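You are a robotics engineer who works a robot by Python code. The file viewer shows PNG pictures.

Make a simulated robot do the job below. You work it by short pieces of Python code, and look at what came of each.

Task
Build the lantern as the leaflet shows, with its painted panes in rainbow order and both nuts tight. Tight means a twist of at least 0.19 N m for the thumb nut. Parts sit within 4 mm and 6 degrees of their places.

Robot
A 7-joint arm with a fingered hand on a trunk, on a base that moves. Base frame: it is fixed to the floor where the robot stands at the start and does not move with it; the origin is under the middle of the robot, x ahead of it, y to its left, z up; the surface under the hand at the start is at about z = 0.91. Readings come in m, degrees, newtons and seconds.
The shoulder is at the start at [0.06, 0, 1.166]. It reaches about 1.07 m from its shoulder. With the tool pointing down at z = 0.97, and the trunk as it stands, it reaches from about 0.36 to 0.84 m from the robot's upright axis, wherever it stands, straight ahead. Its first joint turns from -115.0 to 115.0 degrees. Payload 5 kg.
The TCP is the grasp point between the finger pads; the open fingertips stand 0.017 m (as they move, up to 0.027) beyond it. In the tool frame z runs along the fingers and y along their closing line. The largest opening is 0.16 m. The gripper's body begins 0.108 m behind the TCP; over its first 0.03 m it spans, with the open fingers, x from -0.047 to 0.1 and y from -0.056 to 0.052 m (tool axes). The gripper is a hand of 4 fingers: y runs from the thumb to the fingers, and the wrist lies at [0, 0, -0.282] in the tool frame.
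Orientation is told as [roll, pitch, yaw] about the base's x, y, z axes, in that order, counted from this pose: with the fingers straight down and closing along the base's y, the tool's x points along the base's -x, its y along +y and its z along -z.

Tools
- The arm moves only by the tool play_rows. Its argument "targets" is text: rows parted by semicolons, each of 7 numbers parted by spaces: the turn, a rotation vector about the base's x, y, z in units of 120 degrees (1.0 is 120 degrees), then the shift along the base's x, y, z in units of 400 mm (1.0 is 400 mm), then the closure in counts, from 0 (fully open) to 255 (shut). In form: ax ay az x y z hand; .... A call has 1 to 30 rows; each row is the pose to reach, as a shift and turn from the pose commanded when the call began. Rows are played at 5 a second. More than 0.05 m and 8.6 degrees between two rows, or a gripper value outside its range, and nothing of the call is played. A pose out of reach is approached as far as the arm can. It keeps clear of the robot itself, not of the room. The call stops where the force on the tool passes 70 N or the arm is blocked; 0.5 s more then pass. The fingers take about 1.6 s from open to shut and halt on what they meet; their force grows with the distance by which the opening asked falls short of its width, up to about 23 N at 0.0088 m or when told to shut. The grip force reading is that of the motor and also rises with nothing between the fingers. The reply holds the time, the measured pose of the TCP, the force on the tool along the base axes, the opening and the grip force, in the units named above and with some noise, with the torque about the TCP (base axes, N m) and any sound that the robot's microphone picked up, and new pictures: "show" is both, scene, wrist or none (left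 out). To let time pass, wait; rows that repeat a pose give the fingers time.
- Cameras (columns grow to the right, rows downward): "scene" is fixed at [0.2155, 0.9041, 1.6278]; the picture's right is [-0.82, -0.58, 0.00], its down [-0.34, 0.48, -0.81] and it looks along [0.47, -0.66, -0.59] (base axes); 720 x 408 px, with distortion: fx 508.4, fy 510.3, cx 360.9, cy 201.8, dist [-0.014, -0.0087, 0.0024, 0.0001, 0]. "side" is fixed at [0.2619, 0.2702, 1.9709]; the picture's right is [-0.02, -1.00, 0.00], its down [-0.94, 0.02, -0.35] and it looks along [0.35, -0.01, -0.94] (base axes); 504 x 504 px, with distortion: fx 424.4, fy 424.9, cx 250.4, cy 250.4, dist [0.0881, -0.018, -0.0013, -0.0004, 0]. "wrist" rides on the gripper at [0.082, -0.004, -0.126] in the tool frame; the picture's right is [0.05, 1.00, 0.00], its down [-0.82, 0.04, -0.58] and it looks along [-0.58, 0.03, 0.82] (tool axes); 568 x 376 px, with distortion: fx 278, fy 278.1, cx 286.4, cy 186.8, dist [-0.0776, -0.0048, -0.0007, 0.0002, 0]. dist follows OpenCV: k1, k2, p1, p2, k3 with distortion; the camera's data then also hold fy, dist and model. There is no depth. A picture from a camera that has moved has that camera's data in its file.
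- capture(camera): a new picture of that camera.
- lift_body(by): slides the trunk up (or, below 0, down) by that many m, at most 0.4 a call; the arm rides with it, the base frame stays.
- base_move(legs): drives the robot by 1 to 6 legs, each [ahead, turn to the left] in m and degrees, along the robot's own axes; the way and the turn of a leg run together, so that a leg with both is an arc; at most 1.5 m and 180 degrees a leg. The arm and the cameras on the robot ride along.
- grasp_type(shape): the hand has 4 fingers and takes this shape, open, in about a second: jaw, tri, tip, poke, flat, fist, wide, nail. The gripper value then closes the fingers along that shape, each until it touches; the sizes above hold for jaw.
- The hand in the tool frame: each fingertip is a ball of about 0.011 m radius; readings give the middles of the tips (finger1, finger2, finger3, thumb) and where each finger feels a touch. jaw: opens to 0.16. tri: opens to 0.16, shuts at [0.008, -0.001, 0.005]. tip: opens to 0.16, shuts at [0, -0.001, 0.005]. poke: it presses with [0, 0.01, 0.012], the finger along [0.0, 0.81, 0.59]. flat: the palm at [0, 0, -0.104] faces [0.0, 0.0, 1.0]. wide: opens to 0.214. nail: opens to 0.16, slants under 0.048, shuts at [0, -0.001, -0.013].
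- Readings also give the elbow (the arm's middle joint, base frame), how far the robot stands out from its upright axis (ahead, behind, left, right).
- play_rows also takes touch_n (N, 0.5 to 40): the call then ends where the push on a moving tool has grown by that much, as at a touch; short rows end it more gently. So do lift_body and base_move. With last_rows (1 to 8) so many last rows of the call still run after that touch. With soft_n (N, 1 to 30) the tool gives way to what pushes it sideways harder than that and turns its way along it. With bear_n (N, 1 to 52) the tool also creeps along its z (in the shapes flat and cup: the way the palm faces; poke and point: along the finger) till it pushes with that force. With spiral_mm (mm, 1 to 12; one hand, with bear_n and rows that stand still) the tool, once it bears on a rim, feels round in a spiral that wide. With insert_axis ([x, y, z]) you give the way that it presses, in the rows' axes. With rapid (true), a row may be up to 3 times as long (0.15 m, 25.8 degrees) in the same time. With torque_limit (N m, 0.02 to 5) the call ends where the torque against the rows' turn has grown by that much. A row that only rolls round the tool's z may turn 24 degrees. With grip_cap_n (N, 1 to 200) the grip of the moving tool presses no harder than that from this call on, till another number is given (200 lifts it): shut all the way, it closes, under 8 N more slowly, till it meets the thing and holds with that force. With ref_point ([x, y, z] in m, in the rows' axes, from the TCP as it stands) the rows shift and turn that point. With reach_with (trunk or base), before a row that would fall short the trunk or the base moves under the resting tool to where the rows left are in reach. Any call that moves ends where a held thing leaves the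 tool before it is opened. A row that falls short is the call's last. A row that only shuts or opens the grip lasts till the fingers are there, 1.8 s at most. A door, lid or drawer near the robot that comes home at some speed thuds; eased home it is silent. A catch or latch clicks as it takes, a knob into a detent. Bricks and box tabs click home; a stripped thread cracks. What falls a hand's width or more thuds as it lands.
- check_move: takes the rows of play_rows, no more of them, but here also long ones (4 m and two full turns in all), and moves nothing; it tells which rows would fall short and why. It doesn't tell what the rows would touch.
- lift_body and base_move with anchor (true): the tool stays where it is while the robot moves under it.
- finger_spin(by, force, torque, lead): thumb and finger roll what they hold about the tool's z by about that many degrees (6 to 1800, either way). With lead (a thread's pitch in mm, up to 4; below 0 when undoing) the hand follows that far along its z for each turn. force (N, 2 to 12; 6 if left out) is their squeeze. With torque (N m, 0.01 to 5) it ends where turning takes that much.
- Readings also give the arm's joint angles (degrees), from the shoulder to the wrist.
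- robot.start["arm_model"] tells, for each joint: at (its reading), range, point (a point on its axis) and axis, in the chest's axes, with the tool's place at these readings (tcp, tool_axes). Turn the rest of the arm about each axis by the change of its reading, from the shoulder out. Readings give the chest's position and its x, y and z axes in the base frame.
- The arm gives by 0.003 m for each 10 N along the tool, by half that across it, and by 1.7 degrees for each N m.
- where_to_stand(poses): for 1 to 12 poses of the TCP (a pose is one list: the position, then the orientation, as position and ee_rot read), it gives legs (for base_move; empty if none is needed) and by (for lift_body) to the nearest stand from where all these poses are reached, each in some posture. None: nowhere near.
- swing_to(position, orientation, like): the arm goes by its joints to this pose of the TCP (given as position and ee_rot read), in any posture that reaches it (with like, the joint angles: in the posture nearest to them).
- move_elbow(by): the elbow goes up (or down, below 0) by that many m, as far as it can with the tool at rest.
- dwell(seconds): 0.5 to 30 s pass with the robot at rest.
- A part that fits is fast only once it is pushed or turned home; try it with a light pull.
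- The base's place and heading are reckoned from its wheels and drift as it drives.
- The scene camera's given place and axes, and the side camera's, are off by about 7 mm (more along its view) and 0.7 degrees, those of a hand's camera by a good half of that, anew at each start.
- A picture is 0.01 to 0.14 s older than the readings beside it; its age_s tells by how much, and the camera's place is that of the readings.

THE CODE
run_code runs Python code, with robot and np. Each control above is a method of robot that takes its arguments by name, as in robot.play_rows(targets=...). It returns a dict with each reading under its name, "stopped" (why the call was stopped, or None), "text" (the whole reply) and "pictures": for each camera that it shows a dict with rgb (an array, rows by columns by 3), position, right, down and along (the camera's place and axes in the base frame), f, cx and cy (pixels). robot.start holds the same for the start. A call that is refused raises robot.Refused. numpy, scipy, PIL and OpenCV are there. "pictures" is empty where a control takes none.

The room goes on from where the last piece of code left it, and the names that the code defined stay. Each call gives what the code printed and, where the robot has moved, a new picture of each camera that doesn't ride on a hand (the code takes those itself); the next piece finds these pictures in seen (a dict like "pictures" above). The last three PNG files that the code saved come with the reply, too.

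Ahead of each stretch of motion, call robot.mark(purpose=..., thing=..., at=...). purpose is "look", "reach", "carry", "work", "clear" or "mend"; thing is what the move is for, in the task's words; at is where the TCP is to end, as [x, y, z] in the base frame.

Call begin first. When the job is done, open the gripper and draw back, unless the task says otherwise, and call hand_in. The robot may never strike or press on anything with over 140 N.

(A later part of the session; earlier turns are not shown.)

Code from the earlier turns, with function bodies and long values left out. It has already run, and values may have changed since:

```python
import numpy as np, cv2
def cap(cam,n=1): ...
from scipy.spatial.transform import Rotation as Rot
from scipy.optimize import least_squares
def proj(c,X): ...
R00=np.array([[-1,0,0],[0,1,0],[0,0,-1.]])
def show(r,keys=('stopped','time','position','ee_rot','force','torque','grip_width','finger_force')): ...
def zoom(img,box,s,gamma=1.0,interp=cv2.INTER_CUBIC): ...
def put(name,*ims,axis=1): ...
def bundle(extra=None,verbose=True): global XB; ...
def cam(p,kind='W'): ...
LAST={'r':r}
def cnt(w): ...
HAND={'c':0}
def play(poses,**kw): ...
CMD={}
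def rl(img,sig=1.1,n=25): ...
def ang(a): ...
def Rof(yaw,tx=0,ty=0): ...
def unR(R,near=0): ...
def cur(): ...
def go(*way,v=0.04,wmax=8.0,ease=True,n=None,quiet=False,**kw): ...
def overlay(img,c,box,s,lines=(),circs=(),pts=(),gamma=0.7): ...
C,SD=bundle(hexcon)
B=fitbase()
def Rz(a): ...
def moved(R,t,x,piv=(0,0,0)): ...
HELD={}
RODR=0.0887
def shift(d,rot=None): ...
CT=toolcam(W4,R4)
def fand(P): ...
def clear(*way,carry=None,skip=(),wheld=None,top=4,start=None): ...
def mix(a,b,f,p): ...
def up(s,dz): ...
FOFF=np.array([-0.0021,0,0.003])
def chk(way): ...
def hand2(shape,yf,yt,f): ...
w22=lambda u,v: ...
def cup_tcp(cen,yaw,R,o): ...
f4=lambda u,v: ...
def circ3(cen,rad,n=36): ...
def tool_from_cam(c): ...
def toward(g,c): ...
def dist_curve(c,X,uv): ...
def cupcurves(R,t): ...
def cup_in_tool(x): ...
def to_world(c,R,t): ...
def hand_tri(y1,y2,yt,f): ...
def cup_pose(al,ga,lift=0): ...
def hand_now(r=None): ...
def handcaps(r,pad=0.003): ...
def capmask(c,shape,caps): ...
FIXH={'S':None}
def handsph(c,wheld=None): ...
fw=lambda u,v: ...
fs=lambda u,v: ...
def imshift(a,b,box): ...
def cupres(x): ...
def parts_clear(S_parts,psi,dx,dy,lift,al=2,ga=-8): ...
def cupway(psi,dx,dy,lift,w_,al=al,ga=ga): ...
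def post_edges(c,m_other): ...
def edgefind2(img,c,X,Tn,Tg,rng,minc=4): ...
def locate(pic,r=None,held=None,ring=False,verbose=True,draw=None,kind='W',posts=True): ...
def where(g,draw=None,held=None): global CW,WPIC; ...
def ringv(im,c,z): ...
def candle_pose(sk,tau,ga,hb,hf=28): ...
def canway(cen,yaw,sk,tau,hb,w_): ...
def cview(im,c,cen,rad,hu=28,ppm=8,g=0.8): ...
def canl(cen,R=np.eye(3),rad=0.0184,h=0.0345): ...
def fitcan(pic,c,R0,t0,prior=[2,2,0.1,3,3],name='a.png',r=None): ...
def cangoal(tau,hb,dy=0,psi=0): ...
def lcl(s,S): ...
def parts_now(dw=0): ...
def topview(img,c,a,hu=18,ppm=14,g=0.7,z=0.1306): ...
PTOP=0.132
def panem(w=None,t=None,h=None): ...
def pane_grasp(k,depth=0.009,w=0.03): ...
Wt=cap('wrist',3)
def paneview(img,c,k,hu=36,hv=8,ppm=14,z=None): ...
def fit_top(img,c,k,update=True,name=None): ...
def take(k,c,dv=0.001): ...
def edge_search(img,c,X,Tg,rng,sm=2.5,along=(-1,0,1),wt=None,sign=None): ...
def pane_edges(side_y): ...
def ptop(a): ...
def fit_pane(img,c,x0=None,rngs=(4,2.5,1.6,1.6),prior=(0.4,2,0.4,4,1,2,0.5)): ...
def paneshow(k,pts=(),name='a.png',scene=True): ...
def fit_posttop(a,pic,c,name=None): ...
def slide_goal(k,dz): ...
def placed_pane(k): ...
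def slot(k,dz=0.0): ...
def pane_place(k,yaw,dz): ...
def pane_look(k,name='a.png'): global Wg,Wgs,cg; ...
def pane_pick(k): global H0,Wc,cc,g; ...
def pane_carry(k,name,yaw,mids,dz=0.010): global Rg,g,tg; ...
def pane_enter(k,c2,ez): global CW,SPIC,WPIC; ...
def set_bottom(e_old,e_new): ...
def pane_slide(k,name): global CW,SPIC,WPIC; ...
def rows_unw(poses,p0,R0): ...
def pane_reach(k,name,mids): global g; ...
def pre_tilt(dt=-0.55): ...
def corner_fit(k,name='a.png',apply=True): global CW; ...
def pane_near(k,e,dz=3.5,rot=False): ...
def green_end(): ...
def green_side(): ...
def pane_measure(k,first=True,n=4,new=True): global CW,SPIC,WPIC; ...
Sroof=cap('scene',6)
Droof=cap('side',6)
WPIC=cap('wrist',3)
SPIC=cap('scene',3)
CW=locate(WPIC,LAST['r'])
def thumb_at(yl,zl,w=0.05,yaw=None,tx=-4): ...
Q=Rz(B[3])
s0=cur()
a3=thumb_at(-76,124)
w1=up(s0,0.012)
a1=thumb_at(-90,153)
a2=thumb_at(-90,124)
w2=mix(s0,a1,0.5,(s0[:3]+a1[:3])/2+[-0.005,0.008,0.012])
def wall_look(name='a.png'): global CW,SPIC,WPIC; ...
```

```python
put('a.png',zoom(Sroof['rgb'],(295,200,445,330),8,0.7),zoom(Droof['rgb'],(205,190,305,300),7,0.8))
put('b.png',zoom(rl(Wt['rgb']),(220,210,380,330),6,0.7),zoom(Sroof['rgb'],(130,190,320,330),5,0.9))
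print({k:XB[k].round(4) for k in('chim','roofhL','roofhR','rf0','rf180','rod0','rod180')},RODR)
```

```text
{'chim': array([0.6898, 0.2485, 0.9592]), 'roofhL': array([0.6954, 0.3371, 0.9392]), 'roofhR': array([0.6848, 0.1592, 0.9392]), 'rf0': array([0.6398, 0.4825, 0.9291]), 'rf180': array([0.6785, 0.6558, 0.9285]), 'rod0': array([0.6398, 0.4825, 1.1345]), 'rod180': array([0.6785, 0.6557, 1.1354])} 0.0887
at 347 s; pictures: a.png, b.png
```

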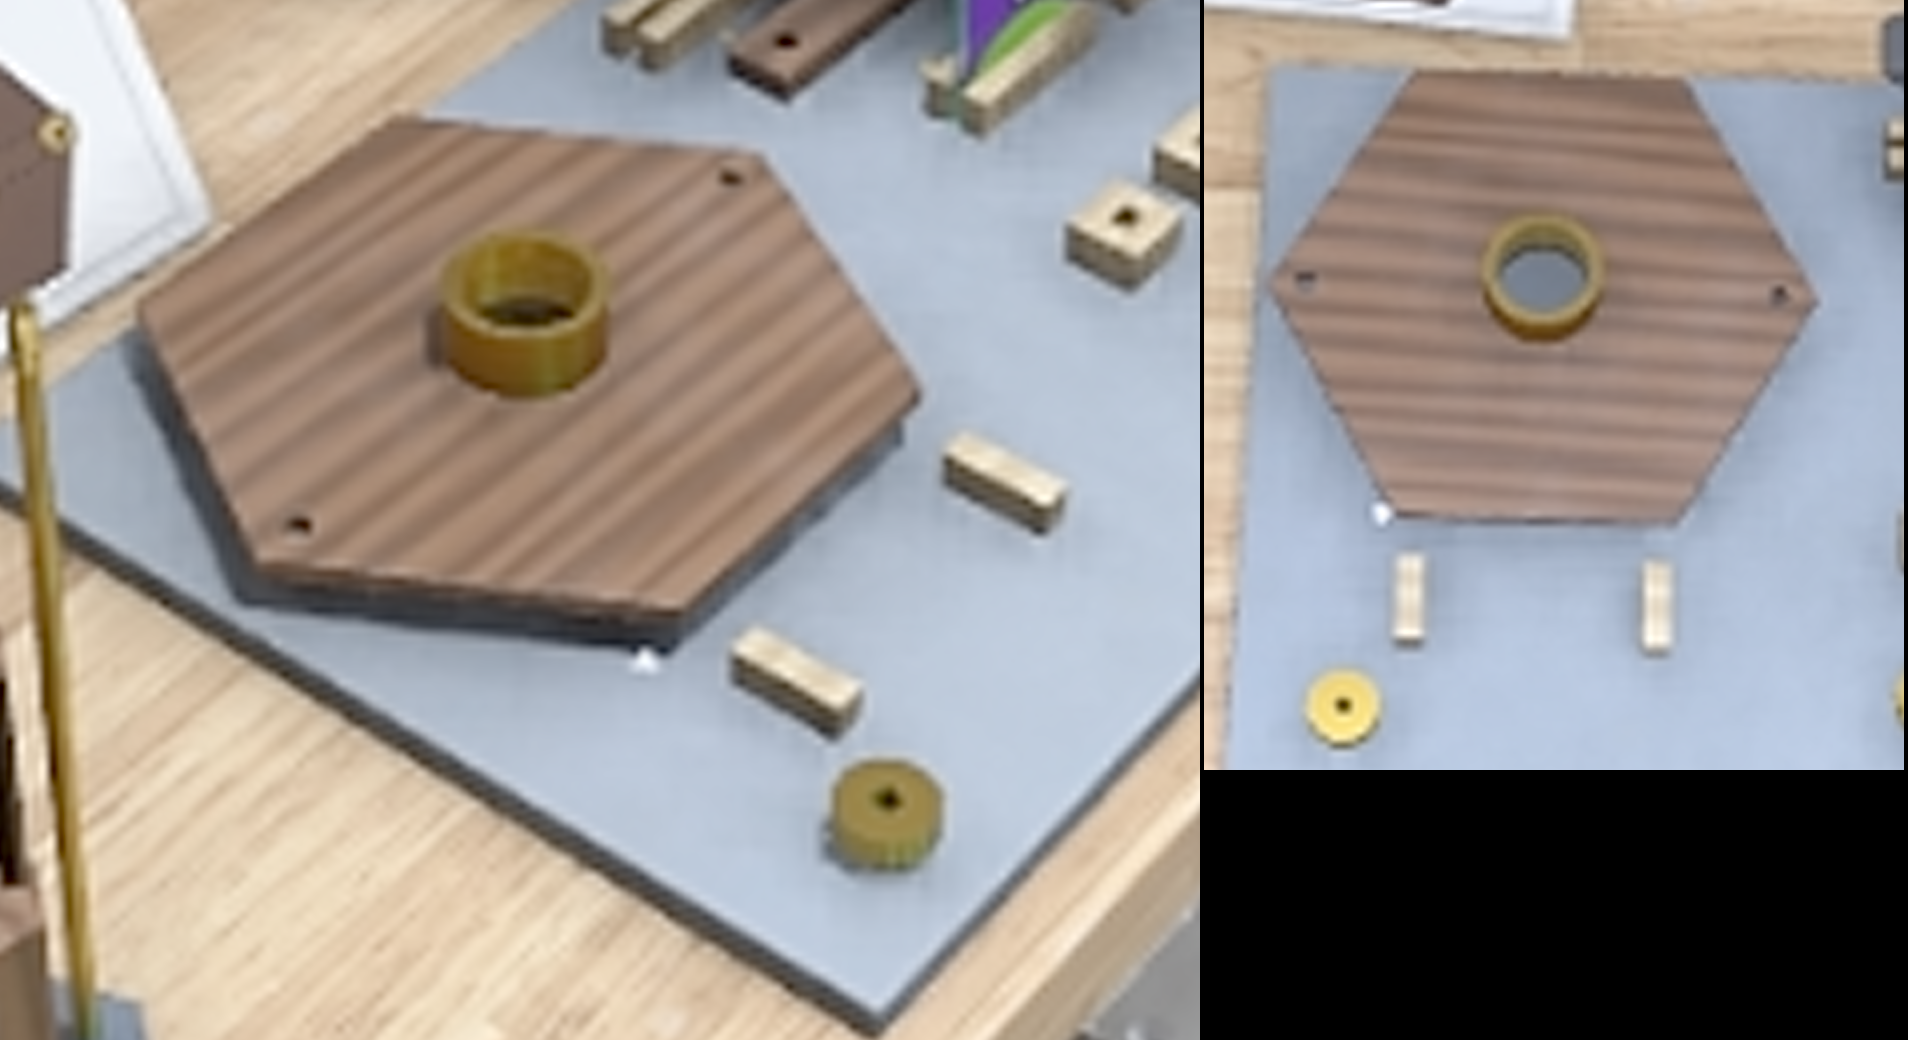

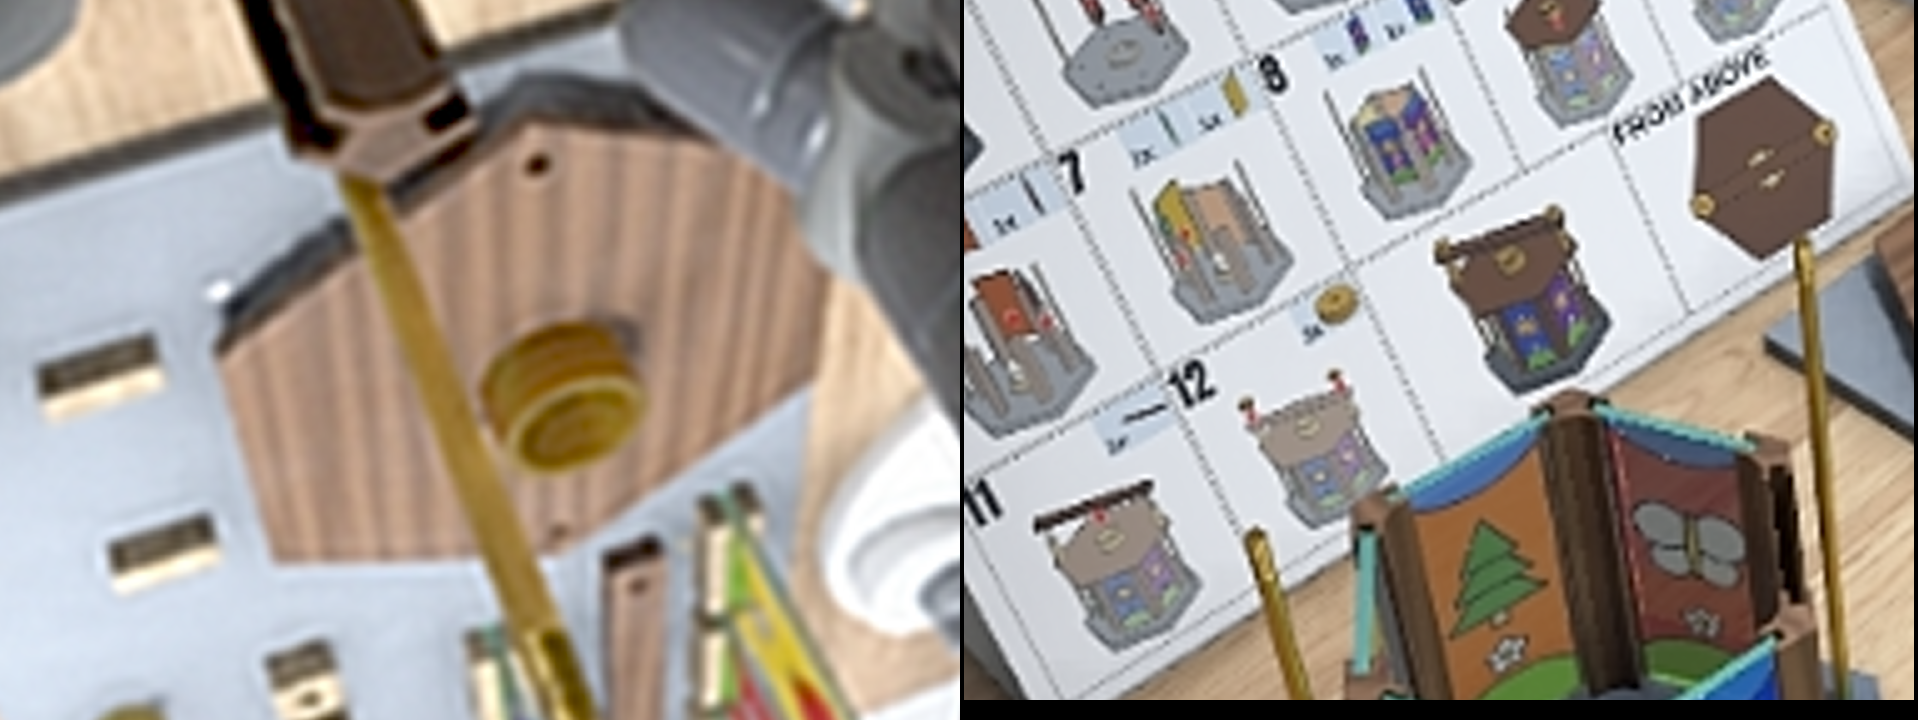

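```python
RF=dict(R=Rz(-93.4),t=np.r_[(XB['roofhL']+XB['roofhR'])[:2]/2,0.9392])
RYAW=-133.4
def roof_grasp(w=0.058,h=0.0132):
    Rt=Rof(RYAW,-3.3,0); return np.r_[RF['t']+[0,0,h]-Rt@(np.array([0,-0.001,0.0052])+FOFF),RYAW,-3.3,0,cnt(w)]
g=roof_grasp(); s0=cur(); print(g)
w0=shift(Q@[0,-0.004,0.002]); w1=shift(Q@[0,-0.006,0.03]); w2=mix(s0,g,0.1,[0.565,0.545,1.115]); w3=mix(s0,g,0.5,[0.555,0.43,1.115]); w4=up(g,0.085)
for w in(w2,w3,w4): w[6]=s0[6]
m=clear(w2,w3,w4,start=w1,top=5); ok=chk([w0,w1,w2,w3,w4,g])
FIXH['S']=hand2('tip',91,93,0); clear(w4,start=up(w4,0.001),top=3); FIXH['S']=hand2('tip',39.5,42,0); clear(g,start=w4,top=5); FIXH['S']=None
if m>0.01 and ok:
    robot.mark(purpose='clear',thing='front posts and blue pane',at=[float(v) for v in w1[:3]])
    r=go(w0,w1,v=0.012,ease='out')
    WL=cap('wrist',3); cL=locate(WL,r,posts=False)
    robot.mark(purpose='reach',thing='roof',at=[float(v) for v in g[:3]])
    r=go(w2,w3,w4,v=0.04,ease=True)
    r=robot.grasp_type(shape='tip'); LAST['r']=r; HAND['c']=0; show(r)
    Wg=cap('wrist',3); cg=cam(Wg); SPIC=cap('scene',4)
    L=sum([ptop(a) for a in range(0,360,60)],[])
    put('b.png',overlay(rl(WL['rgb']),cL,(150,0,480,290),3,L),overlay(SPIC['rgb'],C['S'],(185,250,325,408),6,L))
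    def roofl(R,t,Rr=0.1015): return [np.array([Rr*ang(a) for a in range(0,361,60)])@R.T+t,circ3([0,0,0.02],0.0205)@R.T+t,circ3([0,0,0],0.0205)@R.T+t]+[circ3([x,0,0],0.0037,16)@R.T+t for x in(-RODR,RODR)]
    put('a.png',overlay(rl(Wg['rgb']),cg,(0,0,568,376),3,roofl(RF['R'],RF['t'])))
```

```text
[   0.6919    0.2493    0.9606 -133.4      -3.3       0.      163.    ]
clear: hand-rod0 7mm @0.32 [37.0, 59.0, -13.0]; hand-Lblu 22mm @0.00 [-2.0, -38.0, 7.0]; hand-post300 25mm @0.00 [-2.0, -38.0, 7.0]; hand-Lpur 25mm @0.04 [-32.0, 36.0, 8.0]; hand-post0 29mm @0.02 [-32.0, 36.0, 8.0]
every row is in reach
clear: hand-leaflet 67mm @0.00 [28.0, 124.0, -11.0]; hand-roof 81mm @0.00 [-2.0, -93.0, 7.0]; hand-fan 85mm @0.00 [28.0, 124.0, -11.0]
clear: hand-roof -1mm @0.94 [-2.0, -42.0, 7.0]; hand-chim 7mm @0.88 [-2.0, -42.0, 7.0]; hand-table 19mm @0.94 [-2.0, -42.0, 7.0]; hand-leaflet 29mm @0.94 [28.0, 124.0, -11.0]; hand-blkA 63mm @0.94 [-13.0, -58.0, -13.0]
at 347 s; pictures: scene, side
```

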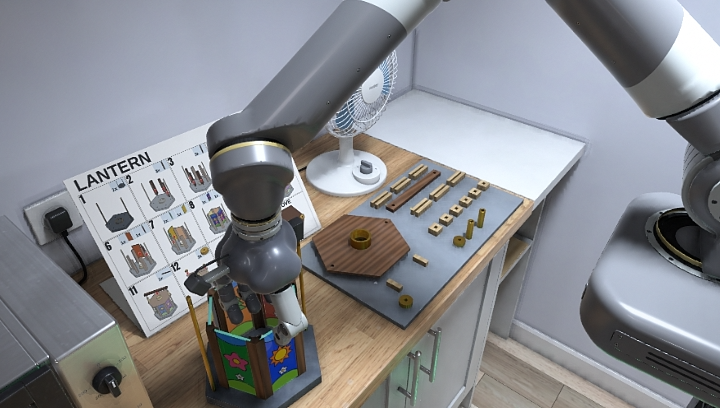

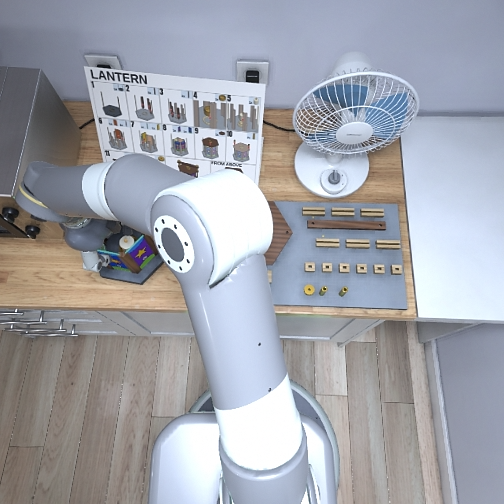

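```python
w2=mix(s0,g,0.1,[0.612,0.555,1.165]); w3=mix(s0,g,0.5,[0.635,0.41,1.17]); w4=up(g,0.085)
for w in(w2,w3,w4): w[6]=s0[6]
m=clear(w2,w3,w4,start=w1,top=5); ok=chk([w0,w1,w2,w3,w4,g])
def roofl(R,t,Rr=0.1015): return [np.array([Rr*ang(a) for a in range(0,361,60)])@R.T+t,circ3([0,0,0.02],0.0205)@R.T+t,circ3([0,0,0],0.0205)@R.T+t]+[circ3([x,0,0],0.0037,16)@R.T+t for x in(-RODR,RODR)]
if m>0.01 and ok:
    robot.mark(purpose='clear',thing='front posts and blue pane',at=[float(v) for v in w1[:3]])
    r=go(w0,w1,v=0.012,ease='out')
    WL=cap('wrist',3); cL=locate(WL,r,posts=False)
    robot.mark(purpose='reach',thing='roof',at=[float(v) for v in g[:3]])
    r=go(w2,w3,w4,v=0.04,ease=True)
    r=robot.grasp_type(shape='tip'); LAST['r']=r; HAND['c']=0; show(r)
    Wg=cap('wrist',3); cg=cam(Wg); SPIC=cap('scene',4)
    L=sum([ptop(a) for a in range(0,360,60)],[])
    put('b.png',overlay(rl(WL['rgb']),cL,(150,0,480,290),3,L),overlay(SPIC['rgb'],C['S'],(185,250,325,408),6,L))
    put('a.png',overlay(rl(Wg['rgb']),cg,(0,0,568,376),3,roofl(RF['R'],RF['t'])))
```

```text
clear: hand-rod0 14mm @0.23 [-32.0, 36.0, 8.0]; hand-Lblu 22mm @0.00 [-2.0, -38.0, 7.0]; hand-post300 27mm @0.00 [-2.0, -38.0, 7.0]; hand-post240 29mm @0.00 [-2.0, -38.0, 7.0]; hand-Lpur 32mm @0.00 [-32.0, 36.0, 8.0]
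every row is in reach
{'stopped': None, 'time': 348.3, 'position': [0.6138, 0.5812, 1.0928], 'ee_rot': [4.0, -0.1, -102.2], 'force': [0.3, 0.2, -0.1], 'torque': [-0.01, 0.0, 0.0], 'grip_width': 0.0491, 'finger_force': 0.0}
locate: n 19 med err 0.15 d [ 0.5 -0.5  0.7] [-0.1   0.   -0.07] sd [0.6 0.6 0.9]
{'stopped': None, 'time': 351.4, 'position': [0.6933, 0.2477, 1.0451], 'ee_rot': [3.0, 0.2, -133.5], 'force': [0.0, 0.0, -1.0], 'torque': [0.02, 0.0, 0.01], 'grip_width': 0.0491, 'finger_force': 0.1}
{'stopped': None, 'time': 352.3, 'position': [0.6935, 0.2482, 1.0455], 'ee_rot': [3.1, 0.3, -133.4], 'force': [-0.8, 0.0, -0.4], 'torque': [-0.01, -0.02, 0.02], 'grip_width': 0.16, 'finger_force': 0.1}
at 352 s; pictures: scene, side, b.png, a.png
```

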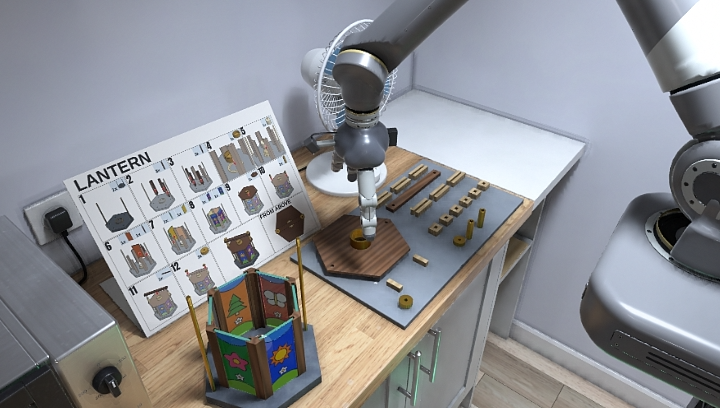

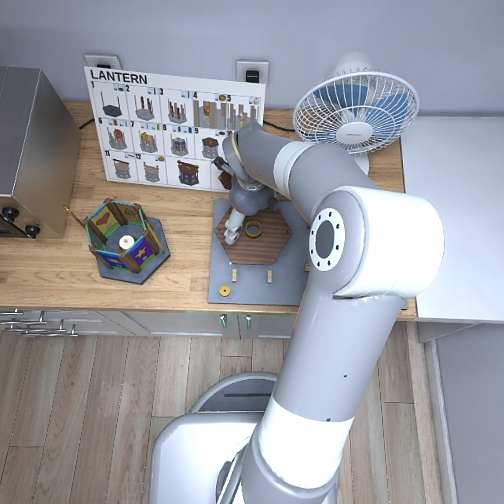

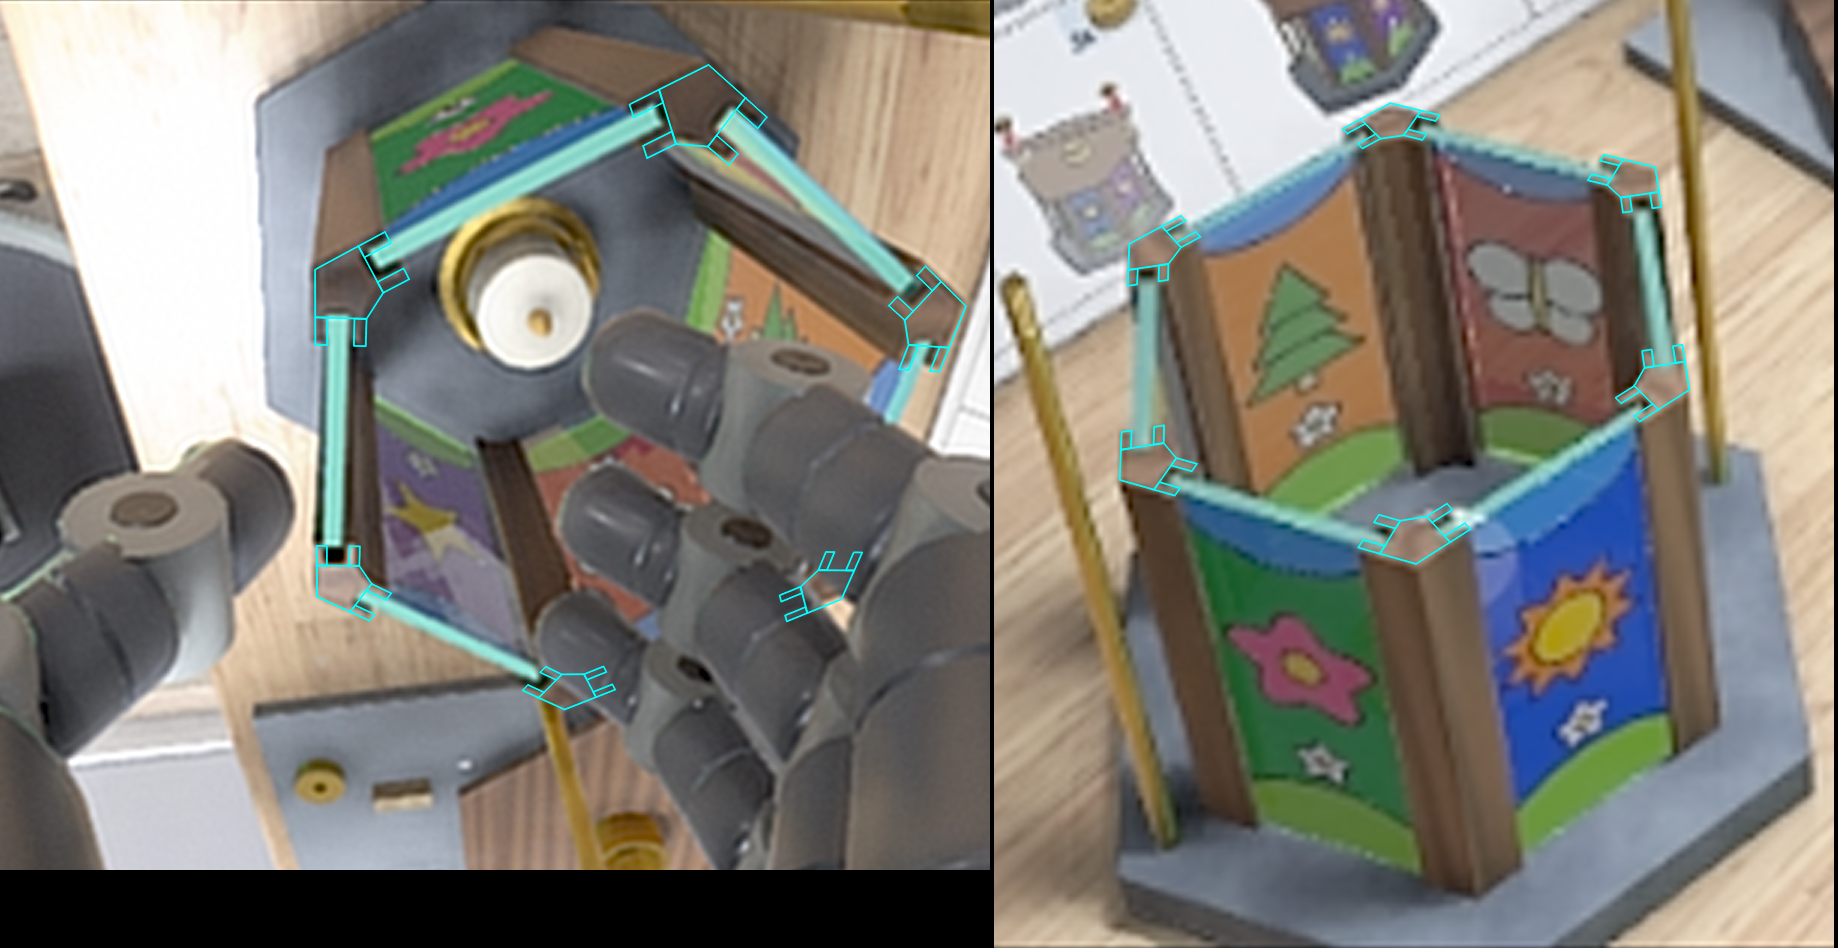

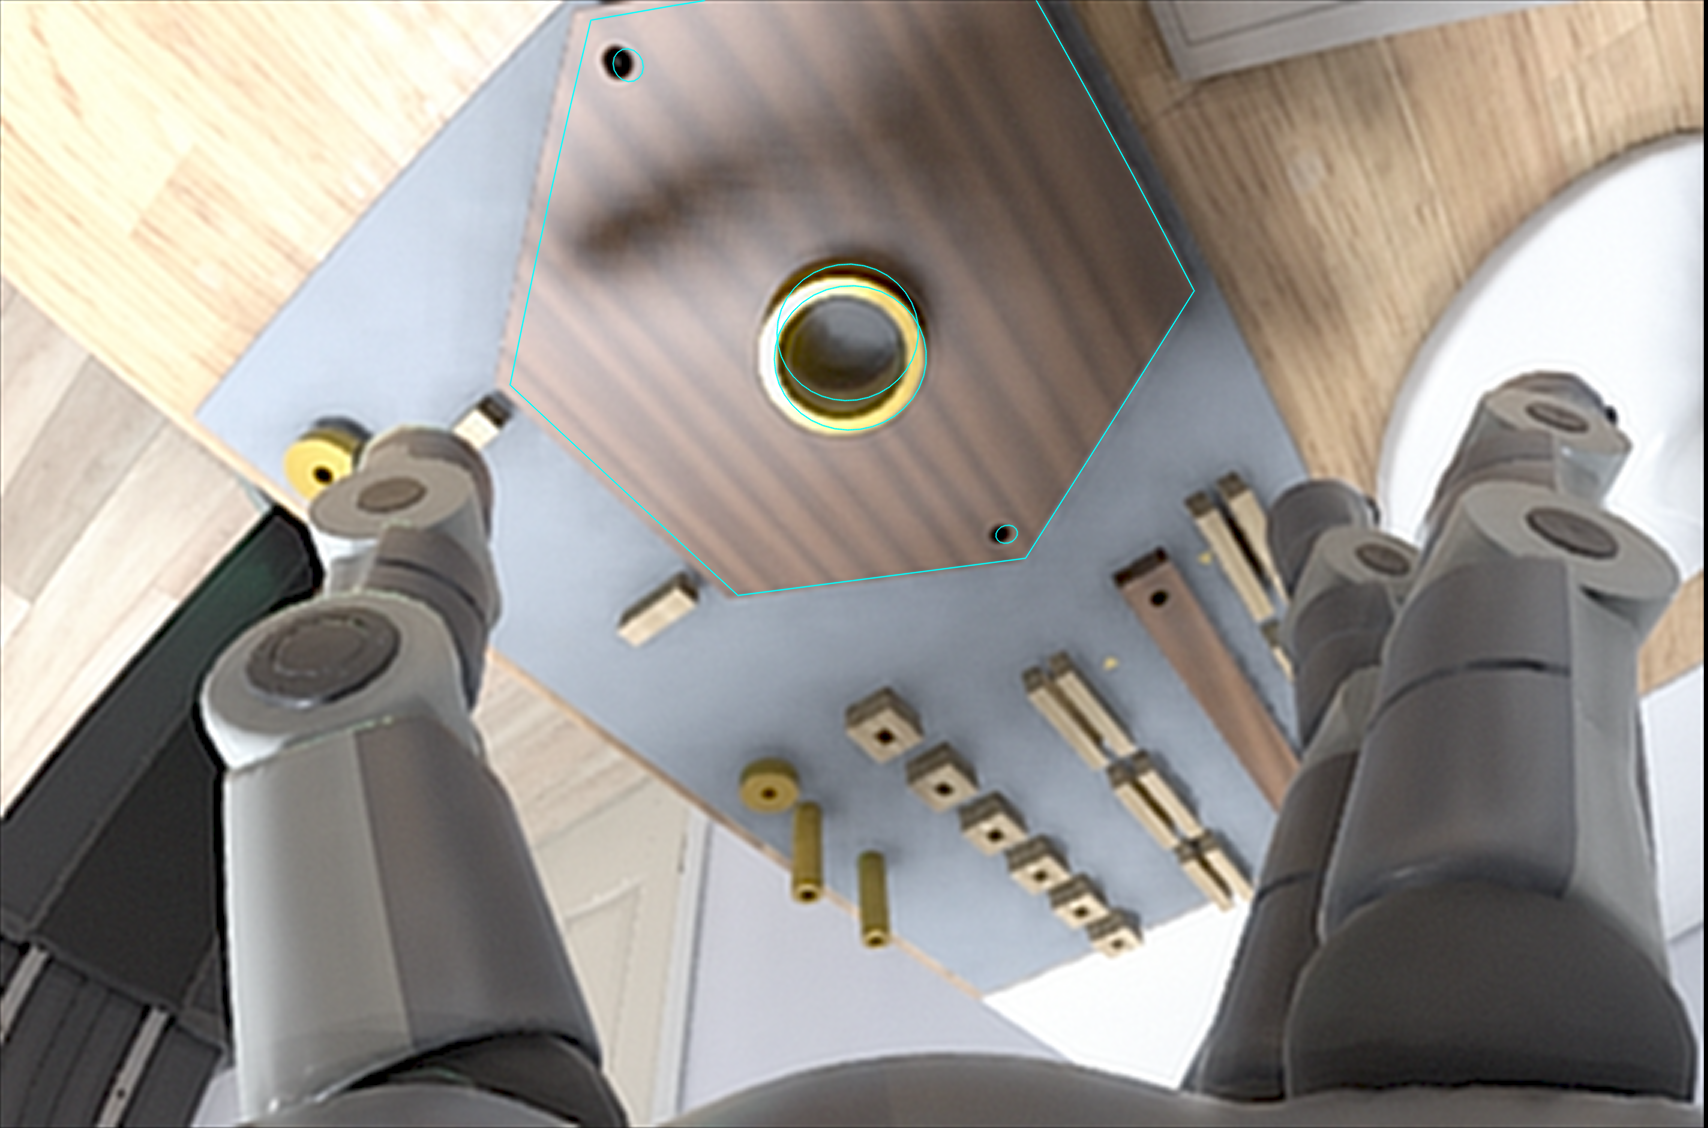

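```python
RS=dict(R=102.5,rc=22.0,ri=17.0,hc=20.0,rh=3.6)
def roof_pts(S):
    X=[];T=[];K=[]
    for a in range(0,360,60):
        p,q=S['R']*ang(a),S['R']*ang(a+60)
        for f in np.linspace(0.06,0.94,16): X.append(p+(q-p)*f); T.append(ang(a+120)); K.append(0)
    for a in range(0,360,12): X.append(S['rc']*ang(a)+[0,0,S['hc']]); T.append(ang(a+90)); K.append(1)
    for a in range(0,360,12): X.append(S['ri']*ang(a)+[0,0,S['hc']]); T.append(ang(a+90)); K.append(2)
    for x in(-1,1):
        for a in range(0,360,30): X.append(S['rh']*ang(a)+[x*RODR*1e3,0,0]); T.append(ang(a+90)); K.append(3)
    return np.array(X)*1e-3,np.array(T),np.array(K)
def fit_roof(img,c,R0,t0,r=None,shape=False,prior=(3,3,3,.3,.3,1),rngs=(5,3,2,2),name='a.png',mask=None):
    global RS
    keys=['R','rc','ri','hc','rh']; sh=img.shape
    if mask is None:
        Rt=c['R']@CT['R'].T; pt=c['t']-Rt@CT['t']+Rt@FOFF; rr=dict(position=pt,ee_rot=Rot.from_matrix(Rt@R00.T).as_euler('xyz',degrees=True),fingertips=(r or LAST['r'])['fingertips']); mask=capmask(c,sh,handcaps(rr,0.003))
    Sx=lambda x:{k:RS[k]+x[6+i] for i,k in enumerate(keys)}; x=np.zeros(11); pr=np.r_[prior,[3,2,2,3,1] if shape else [1e-3]*5]
    for rng in rngs:
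        Xl,Tl,K=roof_pts(Sx(x)); R,t=moved(R0,t0,x); X=Xl@R.T+t; Y=(X-c['t'])@c['R']; u0=proj(c,X); vis=(Y[:,2]>0.02)&(np.hypot(Y[:,0],Y[:,1])<1.4*Y[:,2])&(u0[:,0]>5)&(u0[:,1]>4)&(u0[:,0]<sh[1]-6)&(u0[:,1]<sh[0]-6)
        vis&=~mask[np.clip(u0[:,1],0,sh[0]-1).astype(int),np.clip(u0[:,0],0,sh[1]-1).astype(int)]
        uv,n,ok=edge_search(img,c,X[vis],Tl[vis]@R.T,rng,along=(-0.5,0,0.5)); sg=np.array([0.3,0.5,0.5,0.4])[K[vis]]
        def err(x): R,t=moved(R0,t0,x); return ((proj(c,roof_pts(Sx(x))[0][vis]@R.T+t)-uv)*n).sum(1)
        def f(x,rob): e=(err(x)/sg)[ok]; return np.r_[np.sign(e)*rob*np.sqrt(np.log1p((e/rob)**2)),x/pr]
        s_=least_squares(f,x,args=(1.5 if rng<2.5 else 6,)); x=s_.x
    e=err(x); R,t=moved(R0,t0,x); print('roof fit',x.round(2),'sd',np.sqrt(np.diag(np.linalg.inv(s_.jac.T@s_.jac)))[:6].round(2),'n',ok.sum(),'med %.2f'%np.median(np.abs(e[ok])))
    if shape: RS=Sx(x); print(RS)
    if name:
        o=overlay(rl(img),c,(60,0,500,290),3.5,roofl(R,t)).copy()
        for u,ee in zip(uv[ok],e[ok]): cv2.circle(o,tuple(int(v) for v in (u-[60,0]+0.5)*3.5),2,(0,255,0) if abs(ee)<0.6 else (255,0,0),-1)
        put(name,o)
    return R,t
def roofl(R,t): return [np.array([RS['R']*1e-3*ang(a) for a in range(0,361,60)])@R.T+t,circ3([0,0,RS['hc']*1e-3],RS['rc']*1e-3)@R.T+t]+[circ3([x,0,0],RS['rh']*1e-3,16)@R.T+t for x in(-RODR,RODR)]
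R1,t1=fit_roof(Wg['rgb'],cg,RF['R'],RF['t']+Rz(RYAW)@[0,-0.002,0],shape=True)
print(t1,np.degrees(np.arctan2(R1[1,0],R1[0,0])))
put('b.png',overlay(Sroof['rgb'],C['S'],(300,200,420,290),9,roofl(RF['R'],RF['t'])),overlay(Droof['rgb'],C['D'],(205,190,305,280),7,roofl(RF['R'],RF['t'])))
```

```text
roof fit [-0.73  0.18  0.67 -0.01  0.18 -0.03  1.14  0.26  0.37 -0.18 -0.42] sd [0.1  0.08 0.34 0.1  0.13 0.06] n 162 med 0.15
{'R': np.float64(103.64243976986194), 'rc': np.float64(22.26362984025175), 'ri': np.float64(17.371011009415156), 'hc': np.float64(19.8234880484511), 'rh': np.float64(3.176033059655247)}
[0.6889 0.2503 0.9399] -93.43233469958648
at 352 s; pictures: a.png, b.png
```

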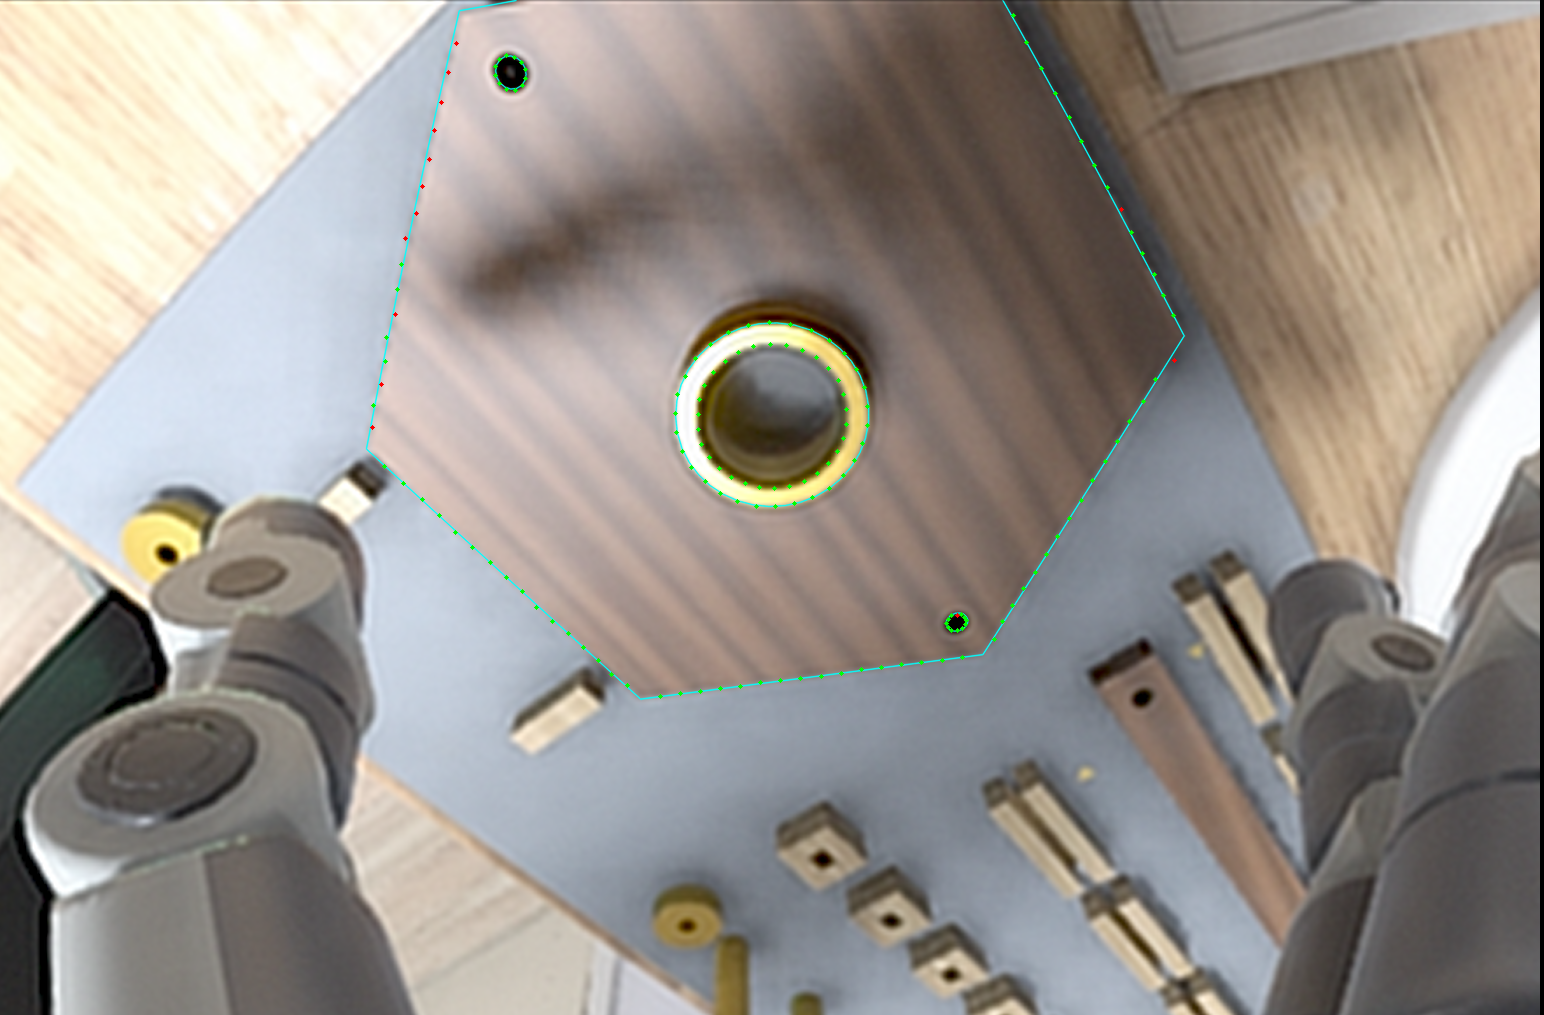

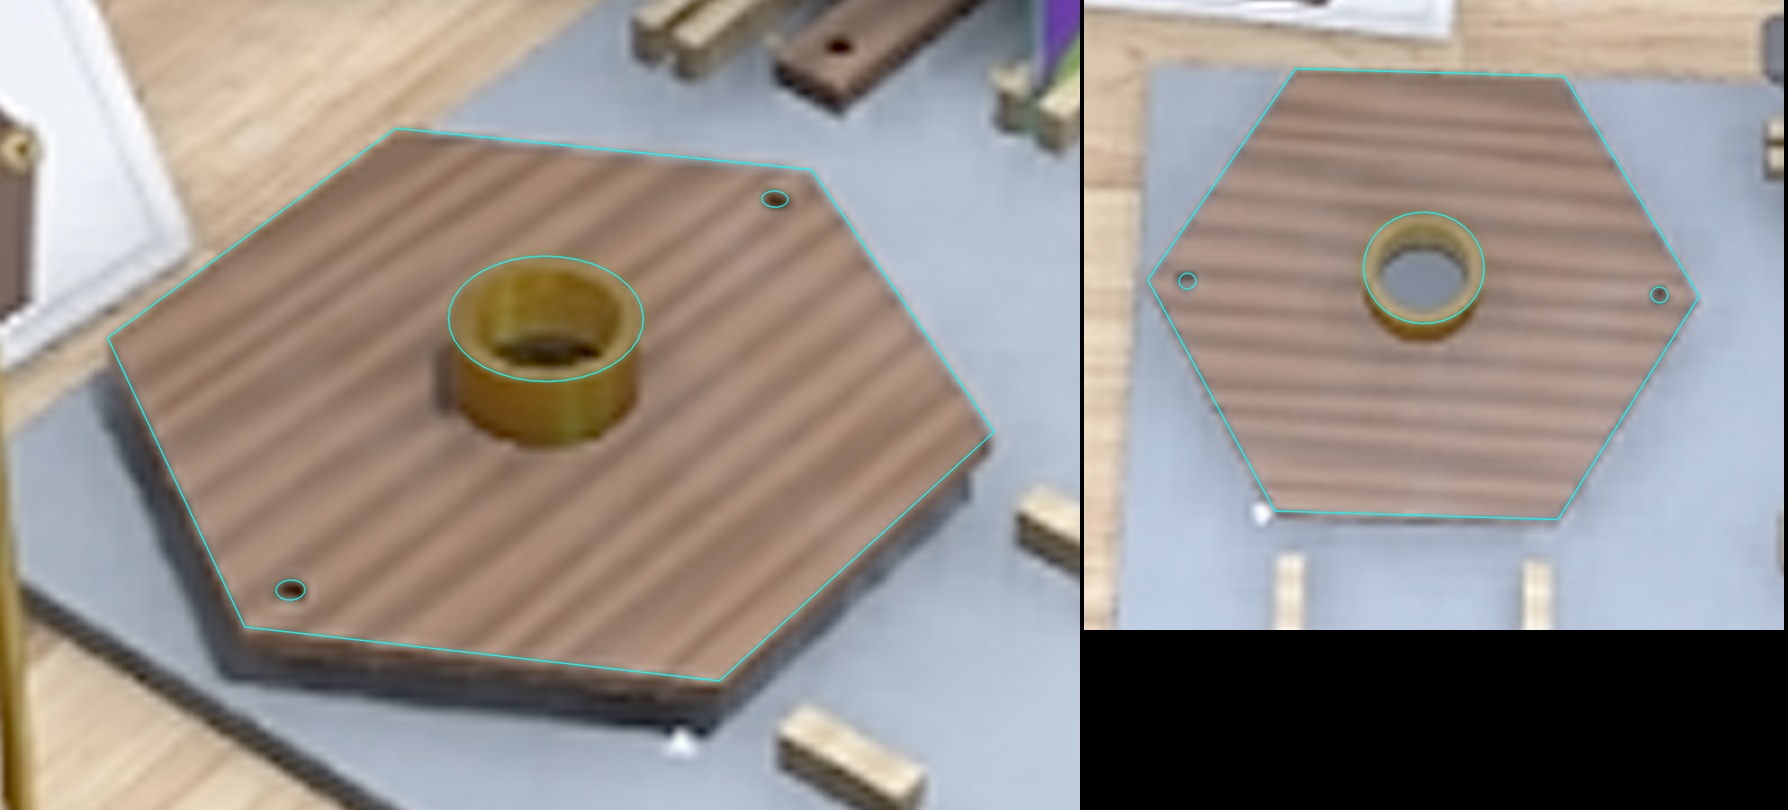

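```python
RF=dict(R=R1,t=t1); g=roof_grasp(w=0.060); s=toward(g,cg); s[3:6]=cur()[3:6]
w=up(s,0.03); w[6]=cnt(0.066)
r=go(w,up(s,0.004),v=0.012,ease=True)
print(r['fingertips'])
Wg=cap('wrist',3); cg=cam(Wg)
R1,t1=fit_roof(Wg['rgb'],cg,RF['R'],RF['t'],shape=True); RF=dict(R=R1,t=t1); g=roof_grasp(w=0.060)
p,Rt=tool_from_cam(cg); print('off',(Rz(g[3]).T@(p-g[:3])*1e3).round(1),(unR(Rt,g[3])-g[3:6]).round(2))
```

```text
{'stopped': None, 'time': 354.6, 'position': [0.6891, 0.251, 0.9641], 'ee_rot': [3.1, 0.3, -133.4], 'force': [-0.5, 0.3, -0.2], 'torque': [0.0, 0.0, -0.03], 'grip_width': 0.0649, 'finger_force': 2.9}
[[0.0305, 0.1231, -0.0123], [-0.0003, 0.0387, 0.0059], [-0.0301, 0.1221, -0.0121], [0.0001, -0.0481, 0.0039]]
roof fit [ 0.21  0.37 -0.33  0.08  0.21 -0.17 -0.01 -0.22  0.41 -0.22  0.25] sd [0.07 0.05 0.2  0.06 0.09 0.05] n 140 med 0.19
{'R': np.float64(103.63523722518755), 'rc': np.float64(22.046187158685363), 'ri': np.float64(17.781305861049155), 'hc': np.float64(19.606049415449124), 'rh': np.float64(3.422192534489436)}
off [ 0.5 -2.4  3.7] [-0.07  0.25  0.32]
at 355 s; pictures: scene, side, a.png
```

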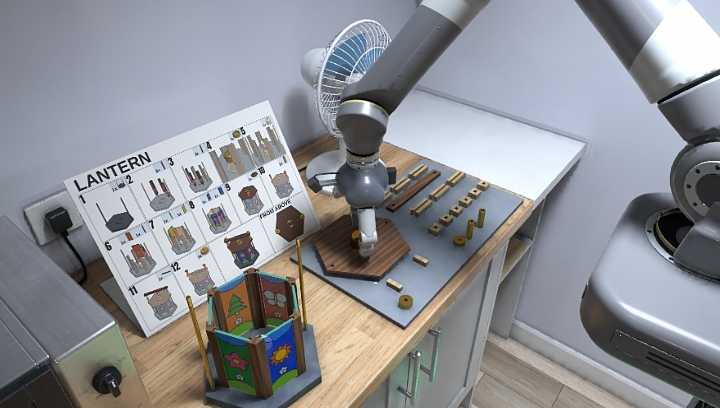

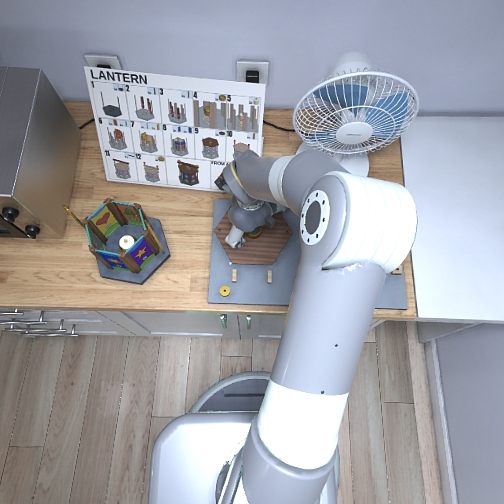

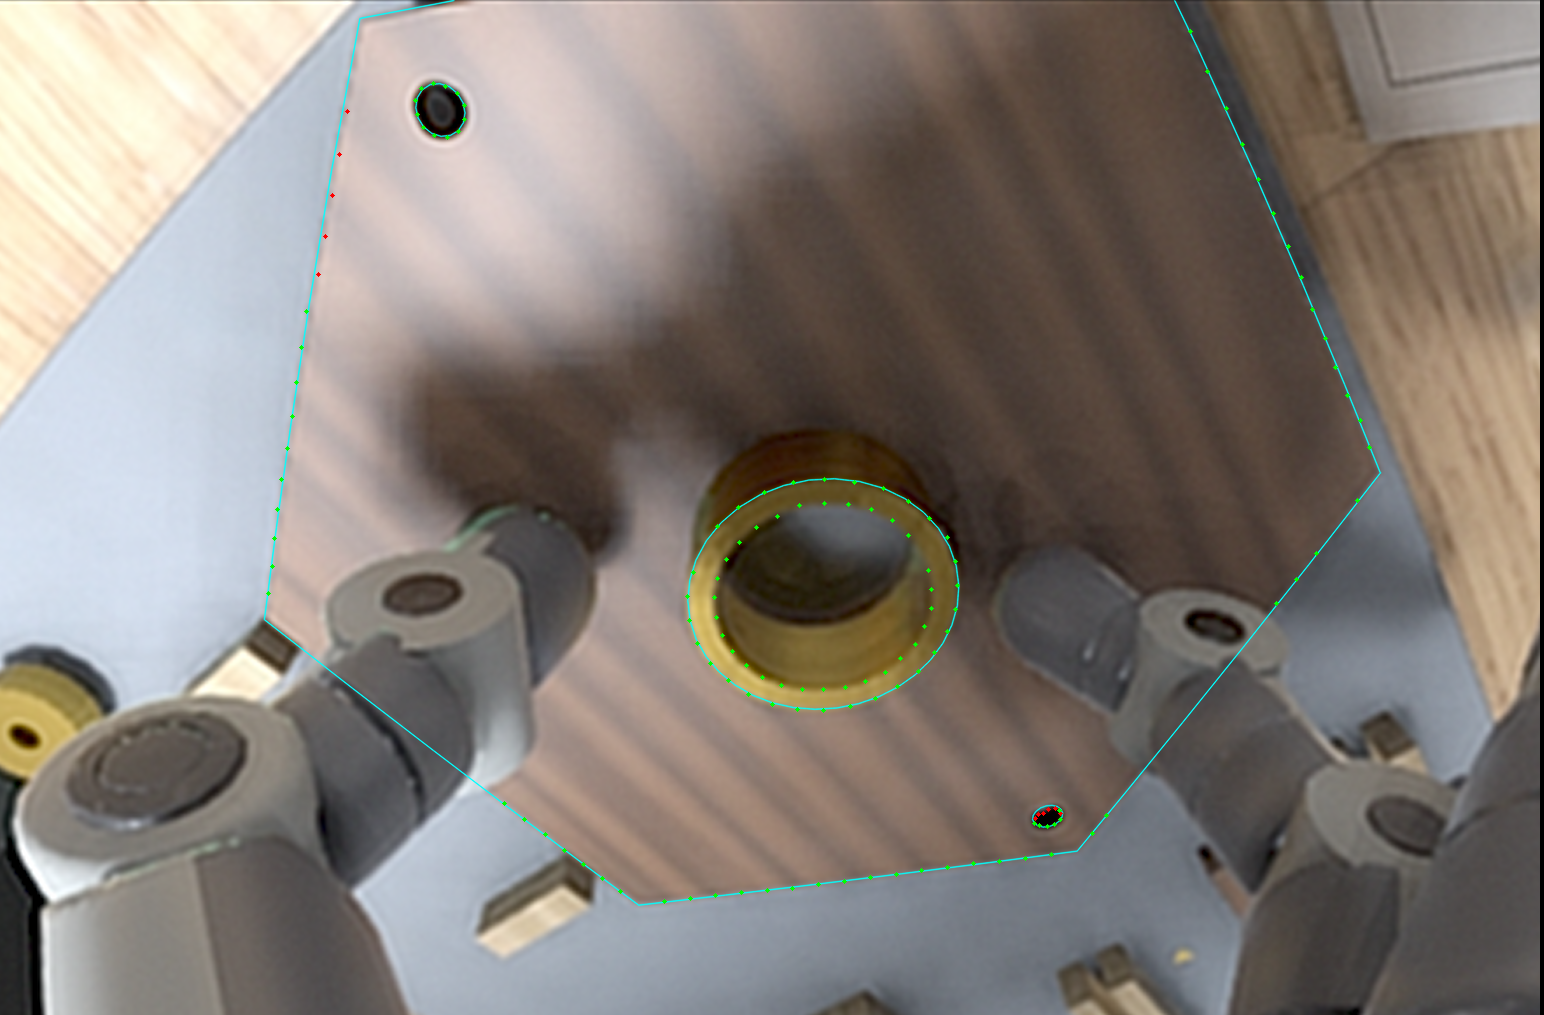

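```python
s=toward(g,cg); s[3:6]=cur()[3:6]; s[2]+=0.0003
r=play([(s[:3],CMD['R'],cnt(x)) for x in(0.054,0.050,0.044,0.036,0.030,0.030,0.030)],grip_cap_n=200); show(r); print(r['fingertips'],r.get('touch'))
Wc=cap('wrist',3); cc=cam(Wc)
R1,t1=fit_roof(Wc['rgb'],cc,RF['R'],RF['t']); HELD['R'],HELD['t']=cc['R'].T@R1,cc['R'].T@(t1-cc['t'])
print('roof in tool',(CT['R']@HELD['t']+CT['t']-FOFF)*1e3)
```

```text
{'stopped': None, 'time': 356.7, 'position': [0.692, 0.2496, 0.9609], 'ee_rot': [3.1, 0.3, -133.4], 'force': [-0.4, 0.2, -0.2], 'torque': [0.01, 0.01, -0.03], 'grip_width': 0.0396, 'finger_force': 23.1}
[[0.0305, 0.1057, 0.0014], [-0.0001, 0.0273, 0.0044], [-0.03, 0.0959, 0.0042], [-0.0004, -0.0322, 0.0045]] [None, [-0.0018, 0.0196, 0.0049], None, [0.001, -0.0229, 0.0034]]
roof fit [ 2.13 -0.49  0.2  -0.04  0.08 -2.51  0.    0.    0.    0.   -0.  ] sd [0.05 0.04 0.06 0.06 0.05 0.04] n 120 med 0.19
roof in tool [-1.3104 -2.1018 18.5584]
at 357 s; pictures: scene, side, a.png
```

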